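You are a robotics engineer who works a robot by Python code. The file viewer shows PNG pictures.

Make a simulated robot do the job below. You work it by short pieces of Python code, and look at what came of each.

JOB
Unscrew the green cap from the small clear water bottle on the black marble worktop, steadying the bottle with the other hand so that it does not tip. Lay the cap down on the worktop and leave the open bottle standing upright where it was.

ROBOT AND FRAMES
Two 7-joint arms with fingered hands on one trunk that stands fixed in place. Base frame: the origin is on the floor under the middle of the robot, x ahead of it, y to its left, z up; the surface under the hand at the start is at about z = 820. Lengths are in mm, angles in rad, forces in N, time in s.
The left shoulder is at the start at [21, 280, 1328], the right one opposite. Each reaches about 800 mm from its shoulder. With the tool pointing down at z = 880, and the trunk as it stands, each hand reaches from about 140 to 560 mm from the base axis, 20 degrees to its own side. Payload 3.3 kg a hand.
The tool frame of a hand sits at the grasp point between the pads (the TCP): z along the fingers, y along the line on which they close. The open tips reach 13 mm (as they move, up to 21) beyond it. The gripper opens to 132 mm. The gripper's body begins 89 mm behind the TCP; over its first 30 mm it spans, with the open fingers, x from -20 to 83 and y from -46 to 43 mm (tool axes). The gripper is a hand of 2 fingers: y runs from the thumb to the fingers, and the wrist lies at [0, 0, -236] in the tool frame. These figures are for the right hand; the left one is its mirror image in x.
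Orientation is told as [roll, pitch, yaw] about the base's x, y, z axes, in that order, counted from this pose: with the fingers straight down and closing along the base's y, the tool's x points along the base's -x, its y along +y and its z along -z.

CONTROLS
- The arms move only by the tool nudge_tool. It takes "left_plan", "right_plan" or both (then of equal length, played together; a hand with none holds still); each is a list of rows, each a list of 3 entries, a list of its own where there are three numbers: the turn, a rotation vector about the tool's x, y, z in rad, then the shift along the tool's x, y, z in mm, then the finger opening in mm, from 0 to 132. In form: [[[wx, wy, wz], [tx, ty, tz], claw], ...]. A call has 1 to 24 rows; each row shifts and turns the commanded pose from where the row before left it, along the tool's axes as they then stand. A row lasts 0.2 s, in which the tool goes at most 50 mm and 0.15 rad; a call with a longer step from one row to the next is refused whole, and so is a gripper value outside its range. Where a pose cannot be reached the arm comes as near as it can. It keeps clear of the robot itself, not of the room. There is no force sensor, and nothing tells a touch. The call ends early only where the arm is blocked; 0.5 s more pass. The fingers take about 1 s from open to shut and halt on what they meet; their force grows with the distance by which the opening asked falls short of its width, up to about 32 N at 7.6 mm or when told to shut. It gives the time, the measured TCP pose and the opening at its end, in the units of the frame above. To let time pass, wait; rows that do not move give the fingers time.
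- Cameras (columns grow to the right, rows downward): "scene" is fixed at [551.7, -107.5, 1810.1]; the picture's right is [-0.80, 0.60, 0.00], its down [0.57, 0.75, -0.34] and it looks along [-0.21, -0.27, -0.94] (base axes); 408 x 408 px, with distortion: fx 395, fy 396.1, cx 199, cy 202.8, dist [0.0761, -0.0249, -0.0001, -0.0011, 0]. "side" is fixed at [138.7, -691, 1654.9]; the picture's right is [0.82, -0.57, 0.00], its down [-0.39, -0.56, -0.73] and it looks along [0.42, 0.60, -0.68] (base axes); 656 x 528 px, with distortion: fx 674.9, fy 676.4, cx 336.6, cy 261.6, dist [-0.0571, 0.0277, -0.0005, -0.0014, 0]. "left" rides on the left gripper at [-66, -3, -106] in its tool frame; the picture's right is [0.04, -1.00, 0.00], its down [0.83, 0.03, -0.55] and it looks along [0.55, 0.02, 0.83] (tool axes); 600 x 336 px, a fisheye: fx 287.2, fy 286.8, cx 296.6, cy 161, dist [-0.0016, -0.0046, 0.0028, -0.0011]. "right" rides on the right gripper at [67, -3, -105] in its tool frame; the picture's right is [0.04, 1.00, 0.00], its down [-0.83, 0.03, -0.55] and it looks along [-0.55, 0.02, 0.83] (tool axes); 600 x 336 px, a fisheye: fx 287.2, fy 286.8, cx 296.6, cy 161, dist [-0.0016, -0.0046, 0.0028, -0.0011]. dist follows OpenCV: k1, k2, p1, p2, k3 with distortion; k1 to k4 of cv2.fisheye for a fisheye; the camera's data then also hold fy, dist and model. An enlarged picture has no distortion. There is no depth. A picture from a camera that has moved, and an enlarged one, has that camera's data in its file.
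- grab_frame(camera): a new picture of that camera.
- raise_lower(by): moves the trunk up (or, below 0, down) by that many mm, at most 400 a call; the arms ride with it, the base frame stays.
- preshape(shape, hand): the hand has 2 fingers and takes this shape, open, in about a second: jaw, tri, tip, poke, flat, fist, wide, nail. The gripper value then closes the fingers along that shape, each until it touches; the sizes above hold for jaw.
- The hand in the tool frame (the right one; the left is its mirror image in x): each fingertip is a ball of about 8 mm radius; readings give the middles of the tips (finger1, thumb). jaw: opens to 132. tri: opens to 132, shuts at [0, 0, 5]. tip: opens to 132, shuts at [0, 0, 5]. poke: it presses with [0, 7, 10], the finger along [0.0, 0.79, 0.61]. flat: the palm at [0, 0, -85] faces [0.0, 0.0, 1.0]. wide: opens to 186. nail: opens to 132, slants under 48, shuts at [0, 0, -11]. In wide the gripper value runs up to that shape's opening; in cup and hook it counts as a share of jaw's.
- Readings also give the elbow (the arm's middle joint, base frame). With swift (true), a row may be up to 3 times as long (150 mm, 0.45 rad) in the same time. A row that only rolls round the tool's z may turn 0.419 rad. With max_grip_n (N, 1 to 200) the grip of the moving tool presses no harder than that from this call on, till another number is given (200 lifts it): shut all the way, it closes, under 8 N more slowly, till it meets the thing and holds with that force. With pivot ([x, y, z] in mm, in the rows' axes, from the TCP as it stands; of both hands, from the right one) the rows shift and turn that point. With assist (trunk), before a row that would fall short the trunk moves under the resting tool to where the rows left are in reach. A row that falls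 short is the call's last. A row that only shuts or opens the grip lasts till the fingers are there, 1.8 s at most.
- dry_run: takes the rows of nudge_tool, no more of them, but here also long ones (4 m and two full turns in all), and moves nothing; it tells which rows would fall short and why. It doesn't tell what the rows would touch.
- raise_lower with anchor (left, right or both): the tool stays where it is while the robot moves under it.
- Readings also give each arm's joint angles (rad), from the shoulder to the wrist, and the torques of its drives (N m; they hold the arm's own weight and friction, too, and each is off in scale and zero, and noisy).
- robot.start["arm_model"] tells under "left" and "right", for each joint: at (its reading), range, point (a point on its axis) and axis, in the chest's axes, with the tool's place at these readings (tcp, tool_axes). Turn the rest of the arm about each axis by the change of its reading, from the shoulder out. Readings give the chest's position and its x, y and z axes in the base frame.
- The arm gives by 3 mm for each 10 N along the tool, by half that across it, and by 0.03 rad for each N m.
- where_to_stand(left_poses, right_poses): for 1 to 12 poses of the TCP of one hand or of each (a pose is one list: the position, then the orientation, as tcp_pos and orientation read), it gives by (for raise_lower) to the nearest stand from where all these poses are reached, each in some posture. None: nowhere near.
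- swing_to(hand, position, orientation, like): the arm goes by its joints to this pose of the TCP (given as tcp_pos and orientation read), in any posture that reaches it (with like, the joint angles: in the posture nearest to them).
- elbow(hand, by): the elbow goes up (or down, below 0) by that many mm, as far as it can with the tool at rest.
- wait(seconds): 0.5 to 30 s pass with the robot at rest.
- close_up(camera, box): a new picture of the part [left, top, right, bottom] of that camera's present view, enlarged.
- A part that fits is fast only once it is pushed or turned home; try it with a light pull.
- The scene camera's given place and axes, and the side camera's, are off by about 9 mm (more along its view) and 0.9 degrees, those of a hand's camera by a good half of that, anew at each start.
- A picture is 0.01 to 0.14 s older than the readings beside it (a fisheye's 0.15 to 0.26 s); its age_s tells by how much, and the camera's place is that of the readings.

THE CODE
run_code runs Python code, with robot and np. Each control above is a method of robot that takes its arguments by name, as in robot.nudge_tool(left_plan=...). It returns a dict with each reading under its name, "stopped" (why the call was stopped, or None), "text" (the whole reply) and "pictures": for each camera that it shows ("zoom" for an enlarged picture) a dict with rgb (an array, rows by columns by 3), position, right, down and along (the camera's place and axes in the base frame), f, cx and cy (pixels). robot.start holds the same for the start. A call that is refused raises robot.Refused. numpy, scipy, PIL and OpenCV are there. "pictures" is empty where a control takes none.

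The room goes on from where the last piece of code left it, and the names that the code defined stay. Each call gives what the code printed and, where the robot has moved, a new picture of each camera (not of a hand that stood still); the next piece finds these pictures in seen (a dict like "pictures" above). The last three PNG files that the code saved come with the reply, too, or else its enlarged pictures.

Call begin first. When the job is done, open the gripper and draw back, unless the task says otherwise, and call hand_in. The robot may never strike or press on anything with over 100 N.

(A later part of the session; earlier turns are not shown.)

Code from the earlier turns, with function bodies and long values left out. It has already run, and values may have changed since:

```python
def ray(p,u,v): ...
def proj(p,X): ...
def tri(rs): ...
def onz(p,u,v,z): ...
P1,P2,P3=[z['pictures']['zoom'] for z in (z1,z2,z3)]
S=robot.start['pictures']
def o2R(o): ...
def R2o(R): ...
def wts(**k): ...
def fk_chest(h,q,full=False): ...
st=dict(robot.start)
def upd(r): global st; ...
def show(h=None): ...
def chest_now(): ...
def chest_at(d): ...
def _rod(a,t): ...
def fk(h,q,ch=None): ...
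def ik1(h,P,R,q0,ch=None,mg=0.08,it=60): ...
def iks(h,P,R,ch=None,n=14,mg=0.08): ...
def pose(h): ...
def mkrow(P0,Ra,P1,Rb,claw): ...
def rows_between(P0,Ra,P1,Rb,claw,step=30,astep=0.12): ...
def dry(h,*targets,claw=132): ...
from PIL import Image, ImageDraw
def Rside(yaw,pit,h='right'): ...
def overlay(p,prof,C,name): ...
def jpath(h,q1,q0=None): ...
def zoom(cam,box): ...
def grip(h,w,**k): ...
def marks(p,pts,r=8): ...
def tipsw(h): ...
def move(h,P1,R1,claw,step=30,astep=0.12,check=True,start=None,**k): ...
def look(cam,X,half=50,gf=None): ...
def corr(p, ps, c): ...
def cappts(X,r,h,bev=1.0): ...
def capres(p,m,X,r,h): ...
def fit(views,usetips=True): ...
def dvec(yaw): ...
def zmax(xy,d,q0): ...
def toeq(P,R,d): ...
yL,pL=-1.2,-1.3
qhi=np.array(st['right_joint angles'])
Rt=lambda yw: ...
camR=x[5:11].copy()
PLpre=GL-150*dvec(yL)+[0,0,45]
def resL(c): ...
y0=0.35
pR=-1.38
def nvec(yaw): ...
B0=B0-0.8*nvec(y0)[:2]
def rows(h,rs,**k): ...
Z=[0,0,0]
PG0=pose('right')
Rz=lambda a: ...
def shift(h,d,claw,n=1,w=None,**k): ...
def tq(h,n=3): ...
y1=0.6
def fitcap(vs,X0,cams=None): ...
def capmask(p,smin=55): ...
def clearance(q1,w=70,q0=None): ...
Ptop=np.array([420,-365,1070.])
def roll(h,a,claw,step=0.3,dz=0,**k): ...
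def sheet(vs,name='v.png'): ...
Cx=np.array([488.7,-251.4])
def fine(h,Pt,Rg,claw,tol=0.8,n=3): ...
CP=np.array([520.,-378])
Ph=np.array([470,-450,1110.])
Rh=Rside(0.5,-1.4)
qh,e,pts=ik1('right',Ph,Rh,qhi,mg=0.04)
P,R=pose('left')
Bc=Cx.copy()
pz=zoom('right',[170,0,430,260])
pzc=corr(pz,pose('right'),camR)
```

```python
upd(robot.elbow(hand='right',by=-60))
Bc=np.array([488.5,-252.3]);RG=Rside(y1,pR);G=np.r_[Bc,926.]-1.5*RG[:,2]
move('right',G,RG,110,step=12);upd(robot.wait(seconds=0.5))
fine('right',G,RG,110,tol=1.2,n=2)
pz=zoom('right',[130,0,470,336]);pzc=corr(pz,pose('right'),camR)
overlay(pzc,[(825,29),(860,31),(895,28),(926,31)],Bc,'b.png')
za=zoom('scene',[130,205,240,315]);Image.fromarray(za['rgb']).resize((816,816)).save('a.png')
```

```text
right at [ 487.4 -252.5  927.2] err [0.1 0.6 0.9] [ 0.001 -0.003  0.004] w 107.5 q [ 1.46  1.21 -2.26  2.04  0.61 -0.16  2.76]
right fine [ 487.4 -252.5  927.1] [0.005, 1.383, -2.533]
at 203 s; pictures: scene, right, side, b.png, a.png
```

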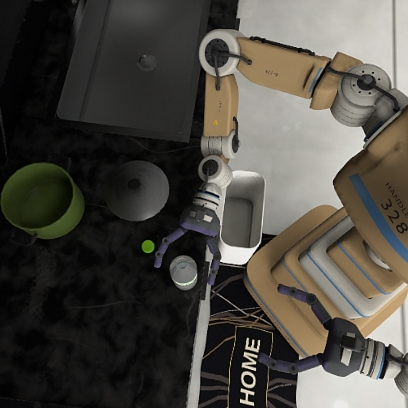

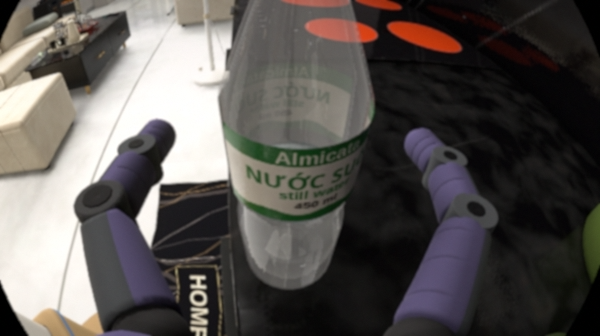

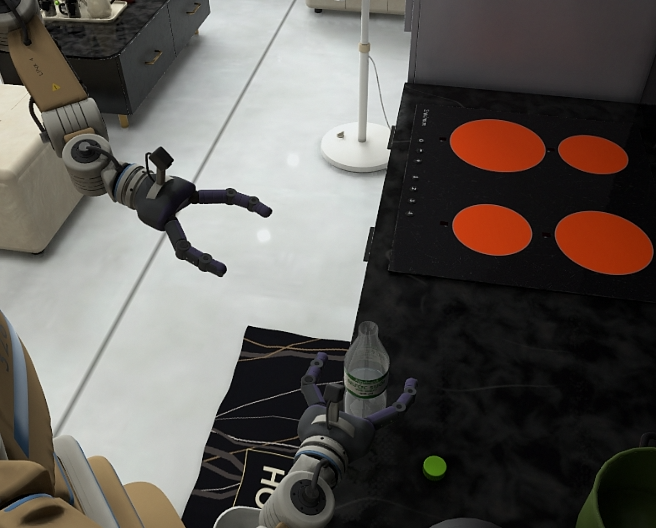

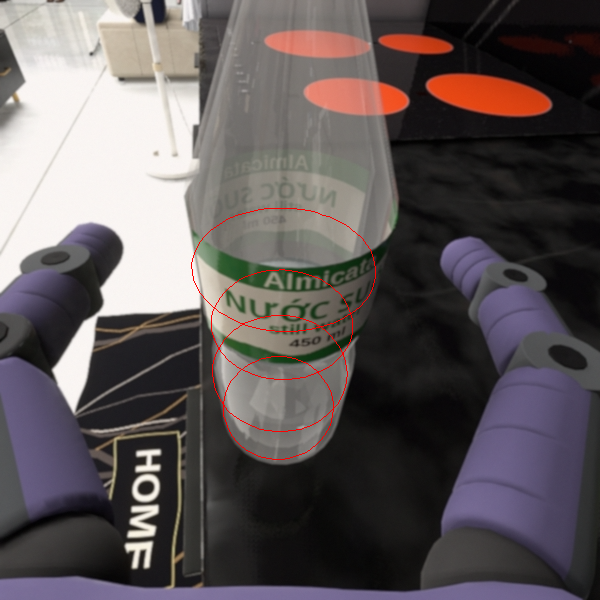

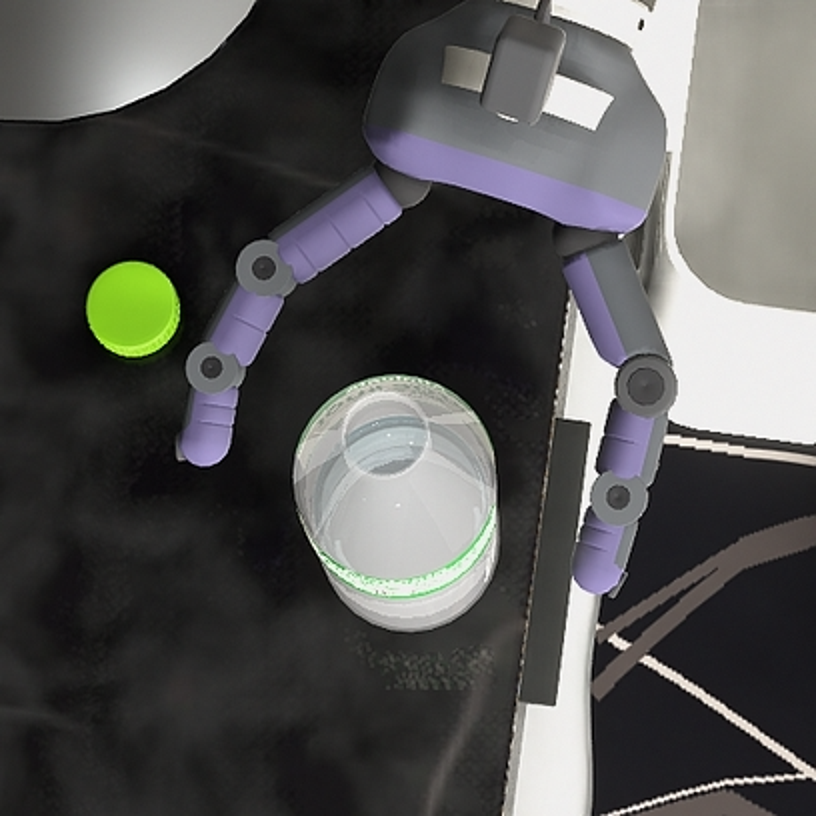

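```python
rows('right',[[Z,[0,0.4,-1.8],90],[Z,Z,75]]);upd(robot.wait(seconds=0.5))
rows('right',[[Z,Z,0]],max_grip_n=6);show('right')
rows('right',[[Z,Z,0]],max_grip_n=22);upd(robot.wait(seconds=0.5));show('right')
PG2=pose('right');I0=robot.grab_frame(camera='right')['pictures']['right']['rgb']
P,R=pose('right')
assert 46<st['right_gripper_width']<56
move('right',P+[0,0,20],R,0,step=4);upd(robot.wait(seconds=0.5));show('right')
I1=robot.grab_frame(camera='right')['pictures']['right']['rgb'];Image.fromarray(np.hstack([I0,I1])).save('a.png')
```

```text
right [485.8, -254.9, 927.6] [0.005, 1.383, -2.533] w 51.3 q [1.457, 1.216, -2.258, 2.049, 0.614, -0.155, 2.759] elb [144.6, -545.5, 1119.3] tq [8.12, 0.87, 5.36, 1.53, 1.55, 0.24, 0.0] tips [[-0.2, 34.6, 5.0], [0.0, -32.8, 5.8]]
chest [11.4, -2.4, 1155.6] [[0.9992, 0.0001, -0.0409], [0.0, 1.0, 0.0013], [0.0409, -0.0013, 0.9992]] t 206.7
right [485.8, -254.7, 927.6] [0.005, 1.383, -2.533] w 49.8 q [1.456, 1.216, -2.258, 2.049, 0.614, -0.155, 2.759] elb [144.6, -545.5, 1119.3] tq [8.28, 1.56, 5.38, 1.77, 1.56, 0.25, -0.06] tips [[0.0, 33.8, 5.3], [-0.2, -32.4, 3.8]]
chest [11.4, -2.3, 1155.6] [[0.9992, 0.0001, -0.0409], [0.0, 1.0, 0.0012], [0.0409, -0.0012, 0.9992]] t 207.9
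right at [ 486.3 -256.1  948.4] err [ 0.5 -1.4  0.8] [ 0.     0.    -0.001] w 49.8 q [ 1.41  1.28 -2.1   2.1   0.49 -0.17  2.77]
right [486.4, -256.3, 948.3] [0.004, 1.383, -2.533] w 49.8 q [1.407, 1.276, -2.103, 2.096, 0.494, -0.166, 2.766] elb [132.1, -552.5, 1121.2] tq [8.83, 1.58, 6.51, 1.98, 2.14, 0.47, -0.1] tips [[0.0, 33.8, 5.3], [-0.2, -32.4, 3.8]]
chest [11.2, -0.6, 1156.7] [[0.9992, 0.0001, -0.0405], [0.0, 1.0, 0.0014], [0.0405, -0.0014, 0.9992]] t 209.6
at 210 s; pictures: scene, right, side, a.png
```

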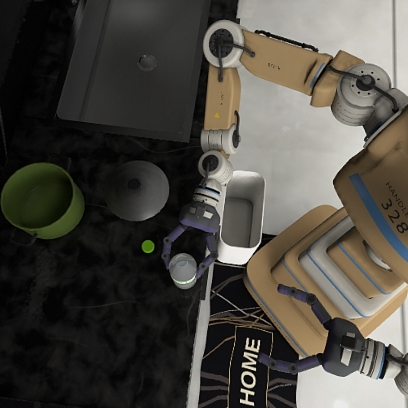

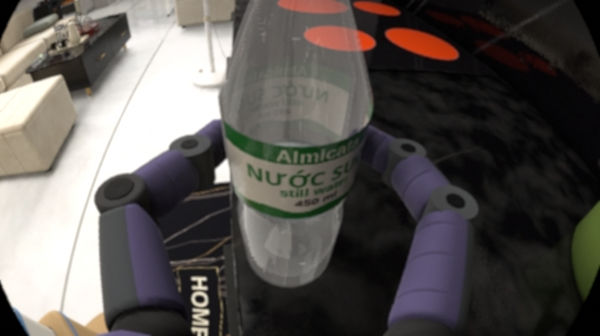

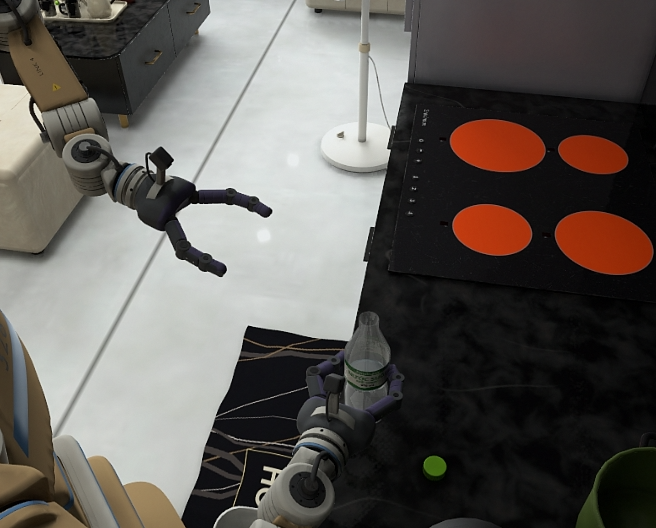

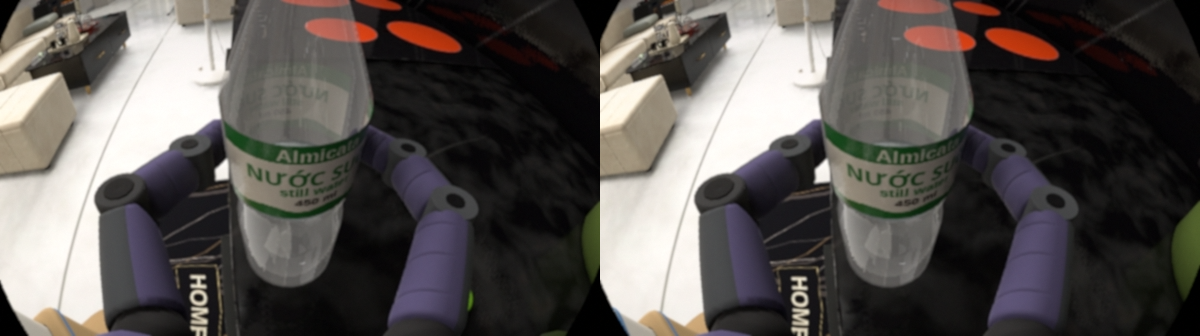

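```python
RG3=Rz(-0.16)@PG2[1];PG3=np.r_[PG0[0][:2],PG2[0][2]]
move('right',PG3+[0,0,20],RG3,0,step=8);upd(robot.wait(seconds=0.5))
move('right',PG3+[0,0,5],RG3,0,step=4)
t0=tq('right',2);print(pose('right')[0],t0)
for i in range(7):
    shift('right',[0,0,-1.2],0);t=tq('right',2);print(pose('right')[0],t)
    if t[4]<t0[4]-0.35: break
zs=zoom('side',[440,290,570,430]);zt=zoom('scene',[60,245,140,325])
Image.fromarray(np.hstack([P1['rgb'],zs['rgb']])).save('a.png');Image.fromarray(np.hstack([P2['rgb'],zt['rgb']])).save('b.png')
```

```text
right at [ 653.2 -343.8  947.8] err [0.2 0.7 0.2] [-0.007  0.006 -0.009] w 49.8 q [ 1.28  1.   -1.69  1.37  0.22  0.06  3.03]
right at [ 652.5 -343.5  932.4] err [-0.5  1.  -0.2] [ 0.004 -0.008 -0.002] w 49.8 q [ 1.14  0.97 -1.54  1.32  0.22  0.11  2.96]
[ 652.5 -343.5  932.4] [14.12  3.67  7.36  1.06  2.26  0.2  -0.04]
[ 650.9 -344.9  931.2] [13.8   4.08  7.42  1.19  2.26  0.25 -0.05]
[ 651.6 -344.1  929.1] [13.78  4.5   7.4   1.36  2.26  0.26 -0.09]
[ 651.7 -344.3  928.5] [13.76  4.24  7.54  1.42  2.25  0.26 -0.08]
[ 651.9 -343.8  927.9] [11.51  4.1   5.77  1.08  1.19  0.18 -0.03]
at 224 s; pictures: scene, right, side, a.png, b.png
```

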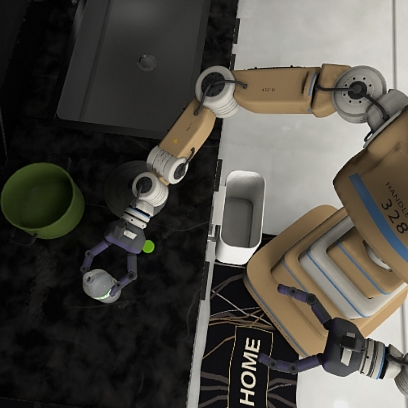

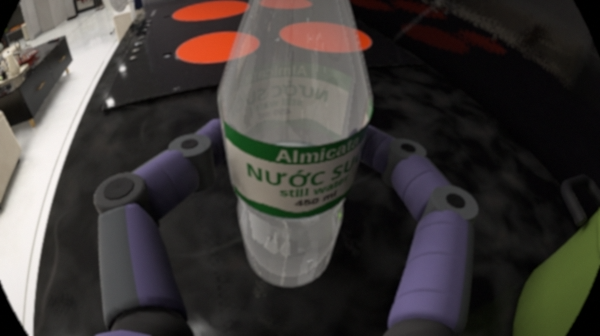

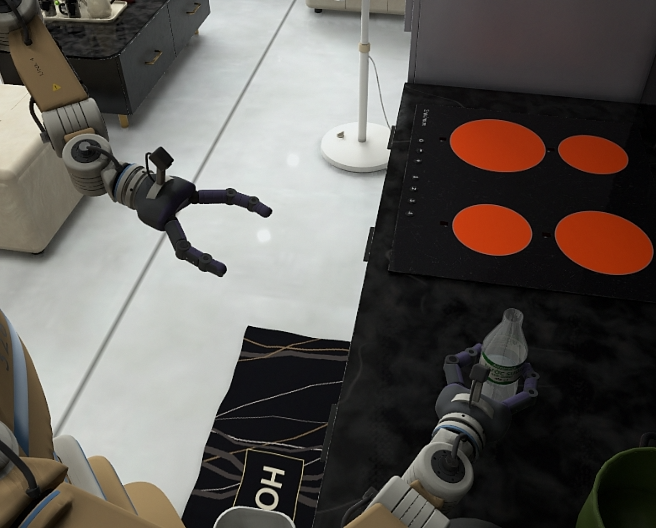

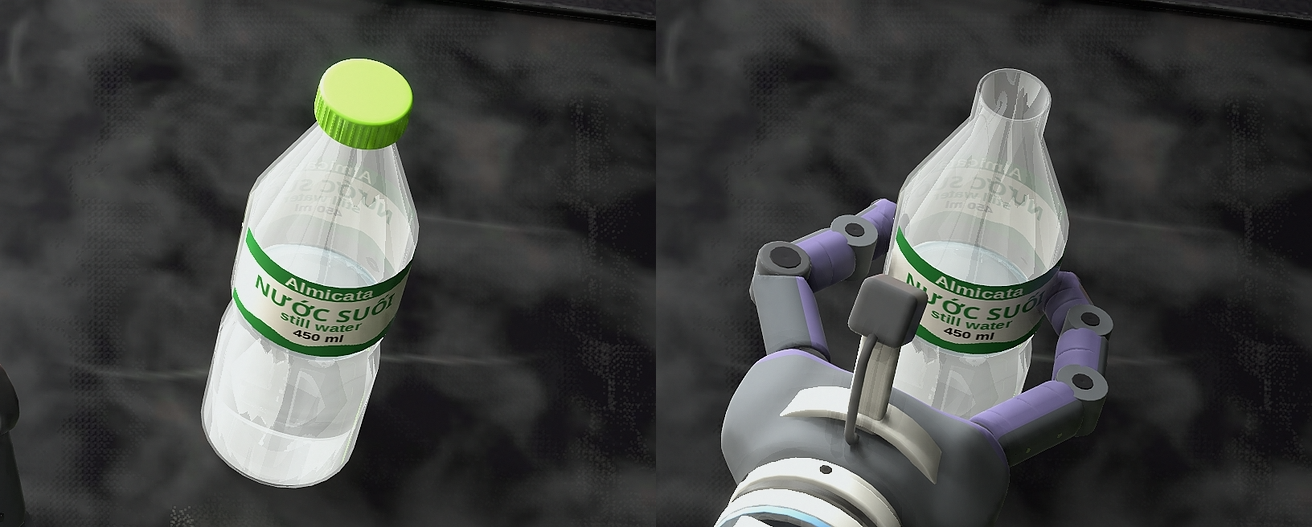

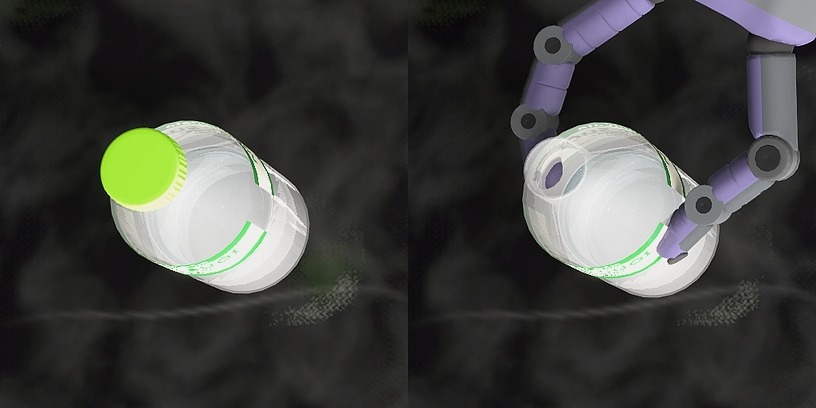

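```python
rows('right',[[Z,Z,w] for w in(50,54,58,64,72,85,100,110)]);upd(robot.wait(seconds=0.5))
P,R=pose('right')
move('right',P-100*dvec(0.44)+[0,0,20],R,110,step=15)
move('right',np.array([440,-400,1030.]),Rside(0.5,pR),132,step=25)
grip('left',132)
upd(robot.wait(seconds=2));show()
zs=zoom('side',[440,290,570,430]);zt=zoom('scene',[60,245,140,325])
Image.fromarray(np.hstack([P1['rgb'],zs['rgb']])).save('a.png');Image.fromarray(np.hstack([P2['rgb'],zt['rgb']])).save('b.png')
g=robot.grab_frame(camera='scene')['pictures']['scene']['rgb']
Image.fromarray(np.hstack([S['scene']['rgb'],g])).resize((1428,714)).save('c.png')
```

```text
right at [ 562.7 -386.6  947.4] err [ 2.   0.1 -0.4] [0.    0.001 0.001] w 107.7 q [ 0.85  1.3  -1.28  1.68  0.22  0.1   2.88]
right at [ 438.9 -401.4 1031.2] err [-1.1 -1.4  1.2] [-0.003  0.003  0.002] w 131.5 q [ 0.78  1.83 -1.29  2.14  0.33  0.17  3.  ]
left [422.7, -54.2, 1059.7] [-0.023, -1.328, -0.983] w 131.5 q [2.066, 0.365, -2.293, 2.196, 0.332, -0.644, -2.878] elb [285.8, 365.3, 1267.4] tq [11.36, 0.32, 4.36, -1.2, 1.52, -0.12, 0.06] tips [[0.5, 74.2, 4.9], [0.2, -73.5, 4.7]]
right [439.4, -401.6, 1031.0] [0.004, 1.378, -2.634] w 131.5 q [0.782, 1.829, -1.288, 2.138, 0.333, 0.169, 2.995] elb [-0.3, -567.8, 1197.0] tq [3.97, 7.86, 5.83, 0.58, 1.6, 0.09, -0.07] tips [[0.6, 74.0, 5.2], [-0.1, -74.3, 4.9]]
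chest [10.6, -3.2, 1157.4] [[0.9992, 0.0001, -0.0395], [0.0, 1.0, 0.0017], [0.0395, -0.0017, 0.9992]] t 233.9
at 234 s; pictures: scene, right, left, side, a.png, b.png, c.png
```

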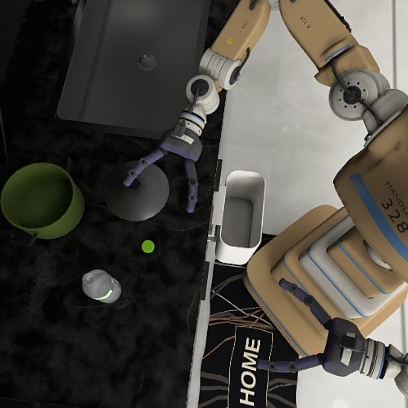

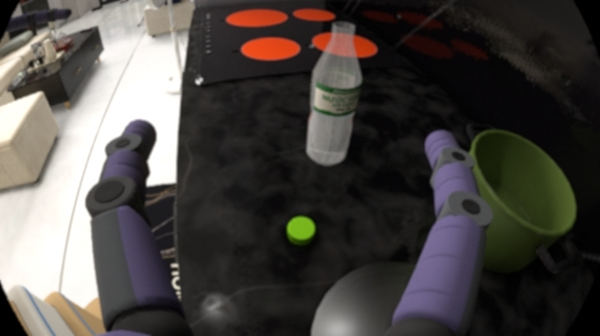

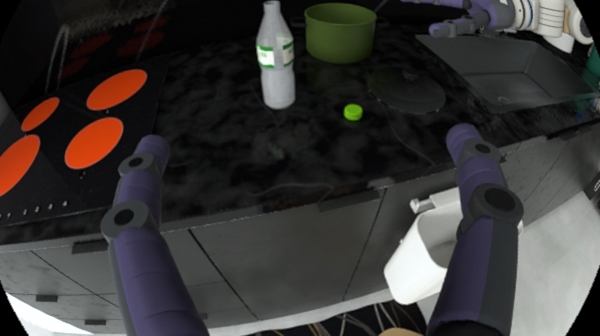

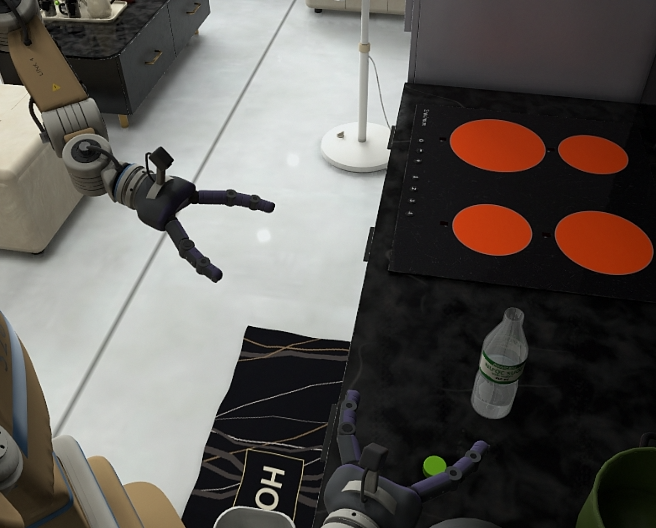

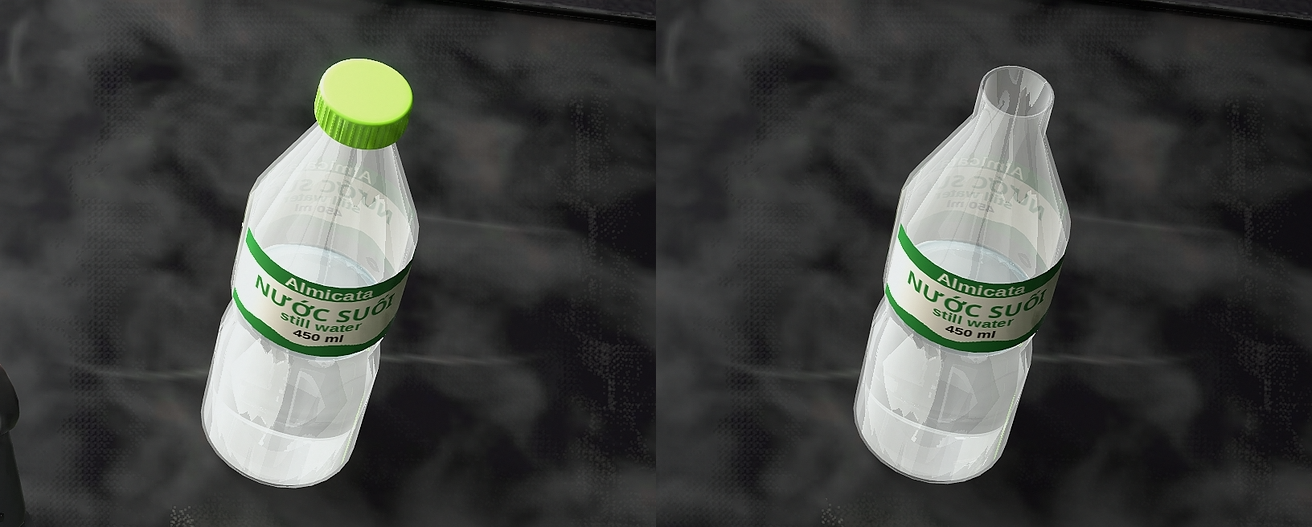

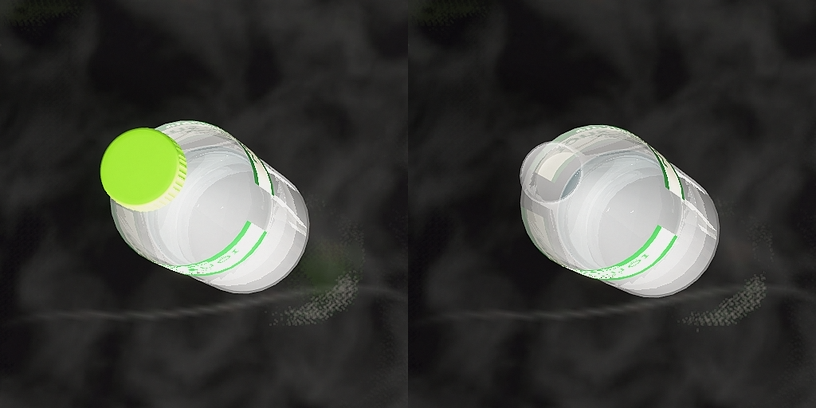

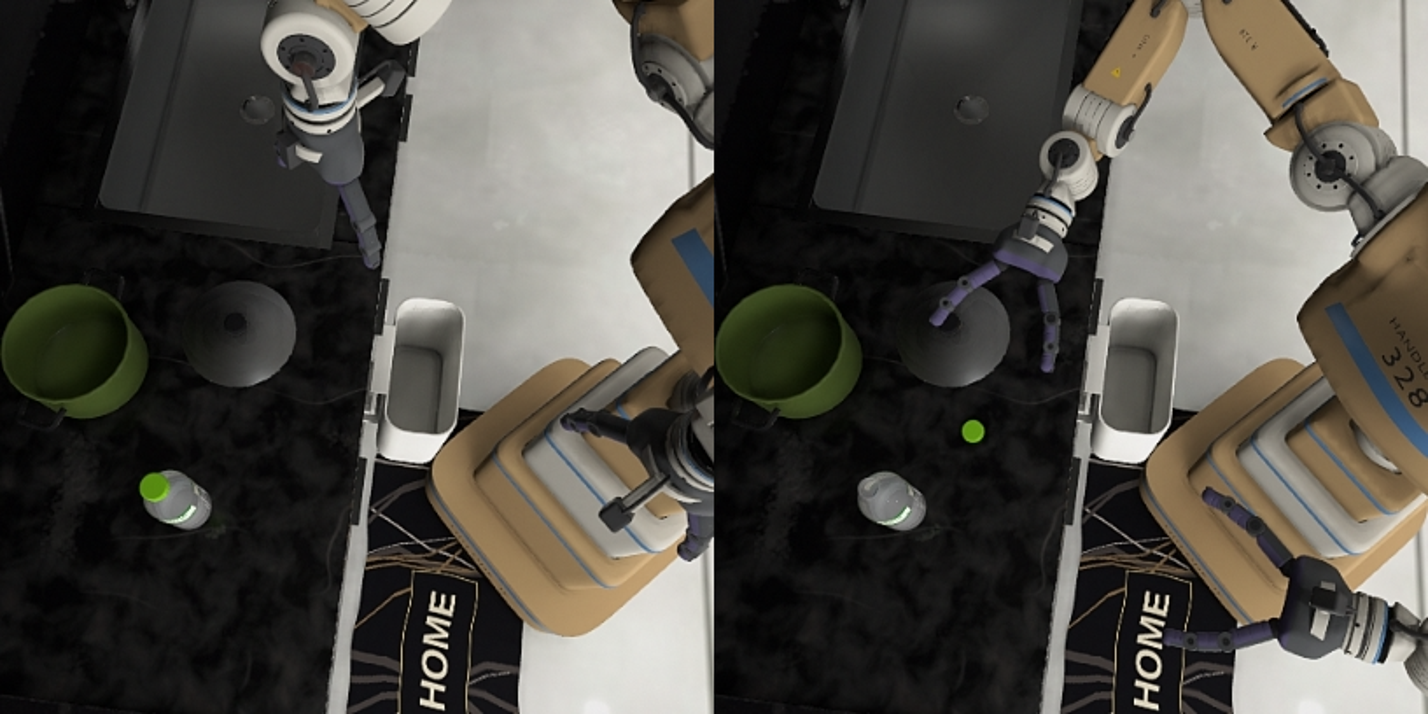

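Request:
hand_in()

```text
Handed in.
```

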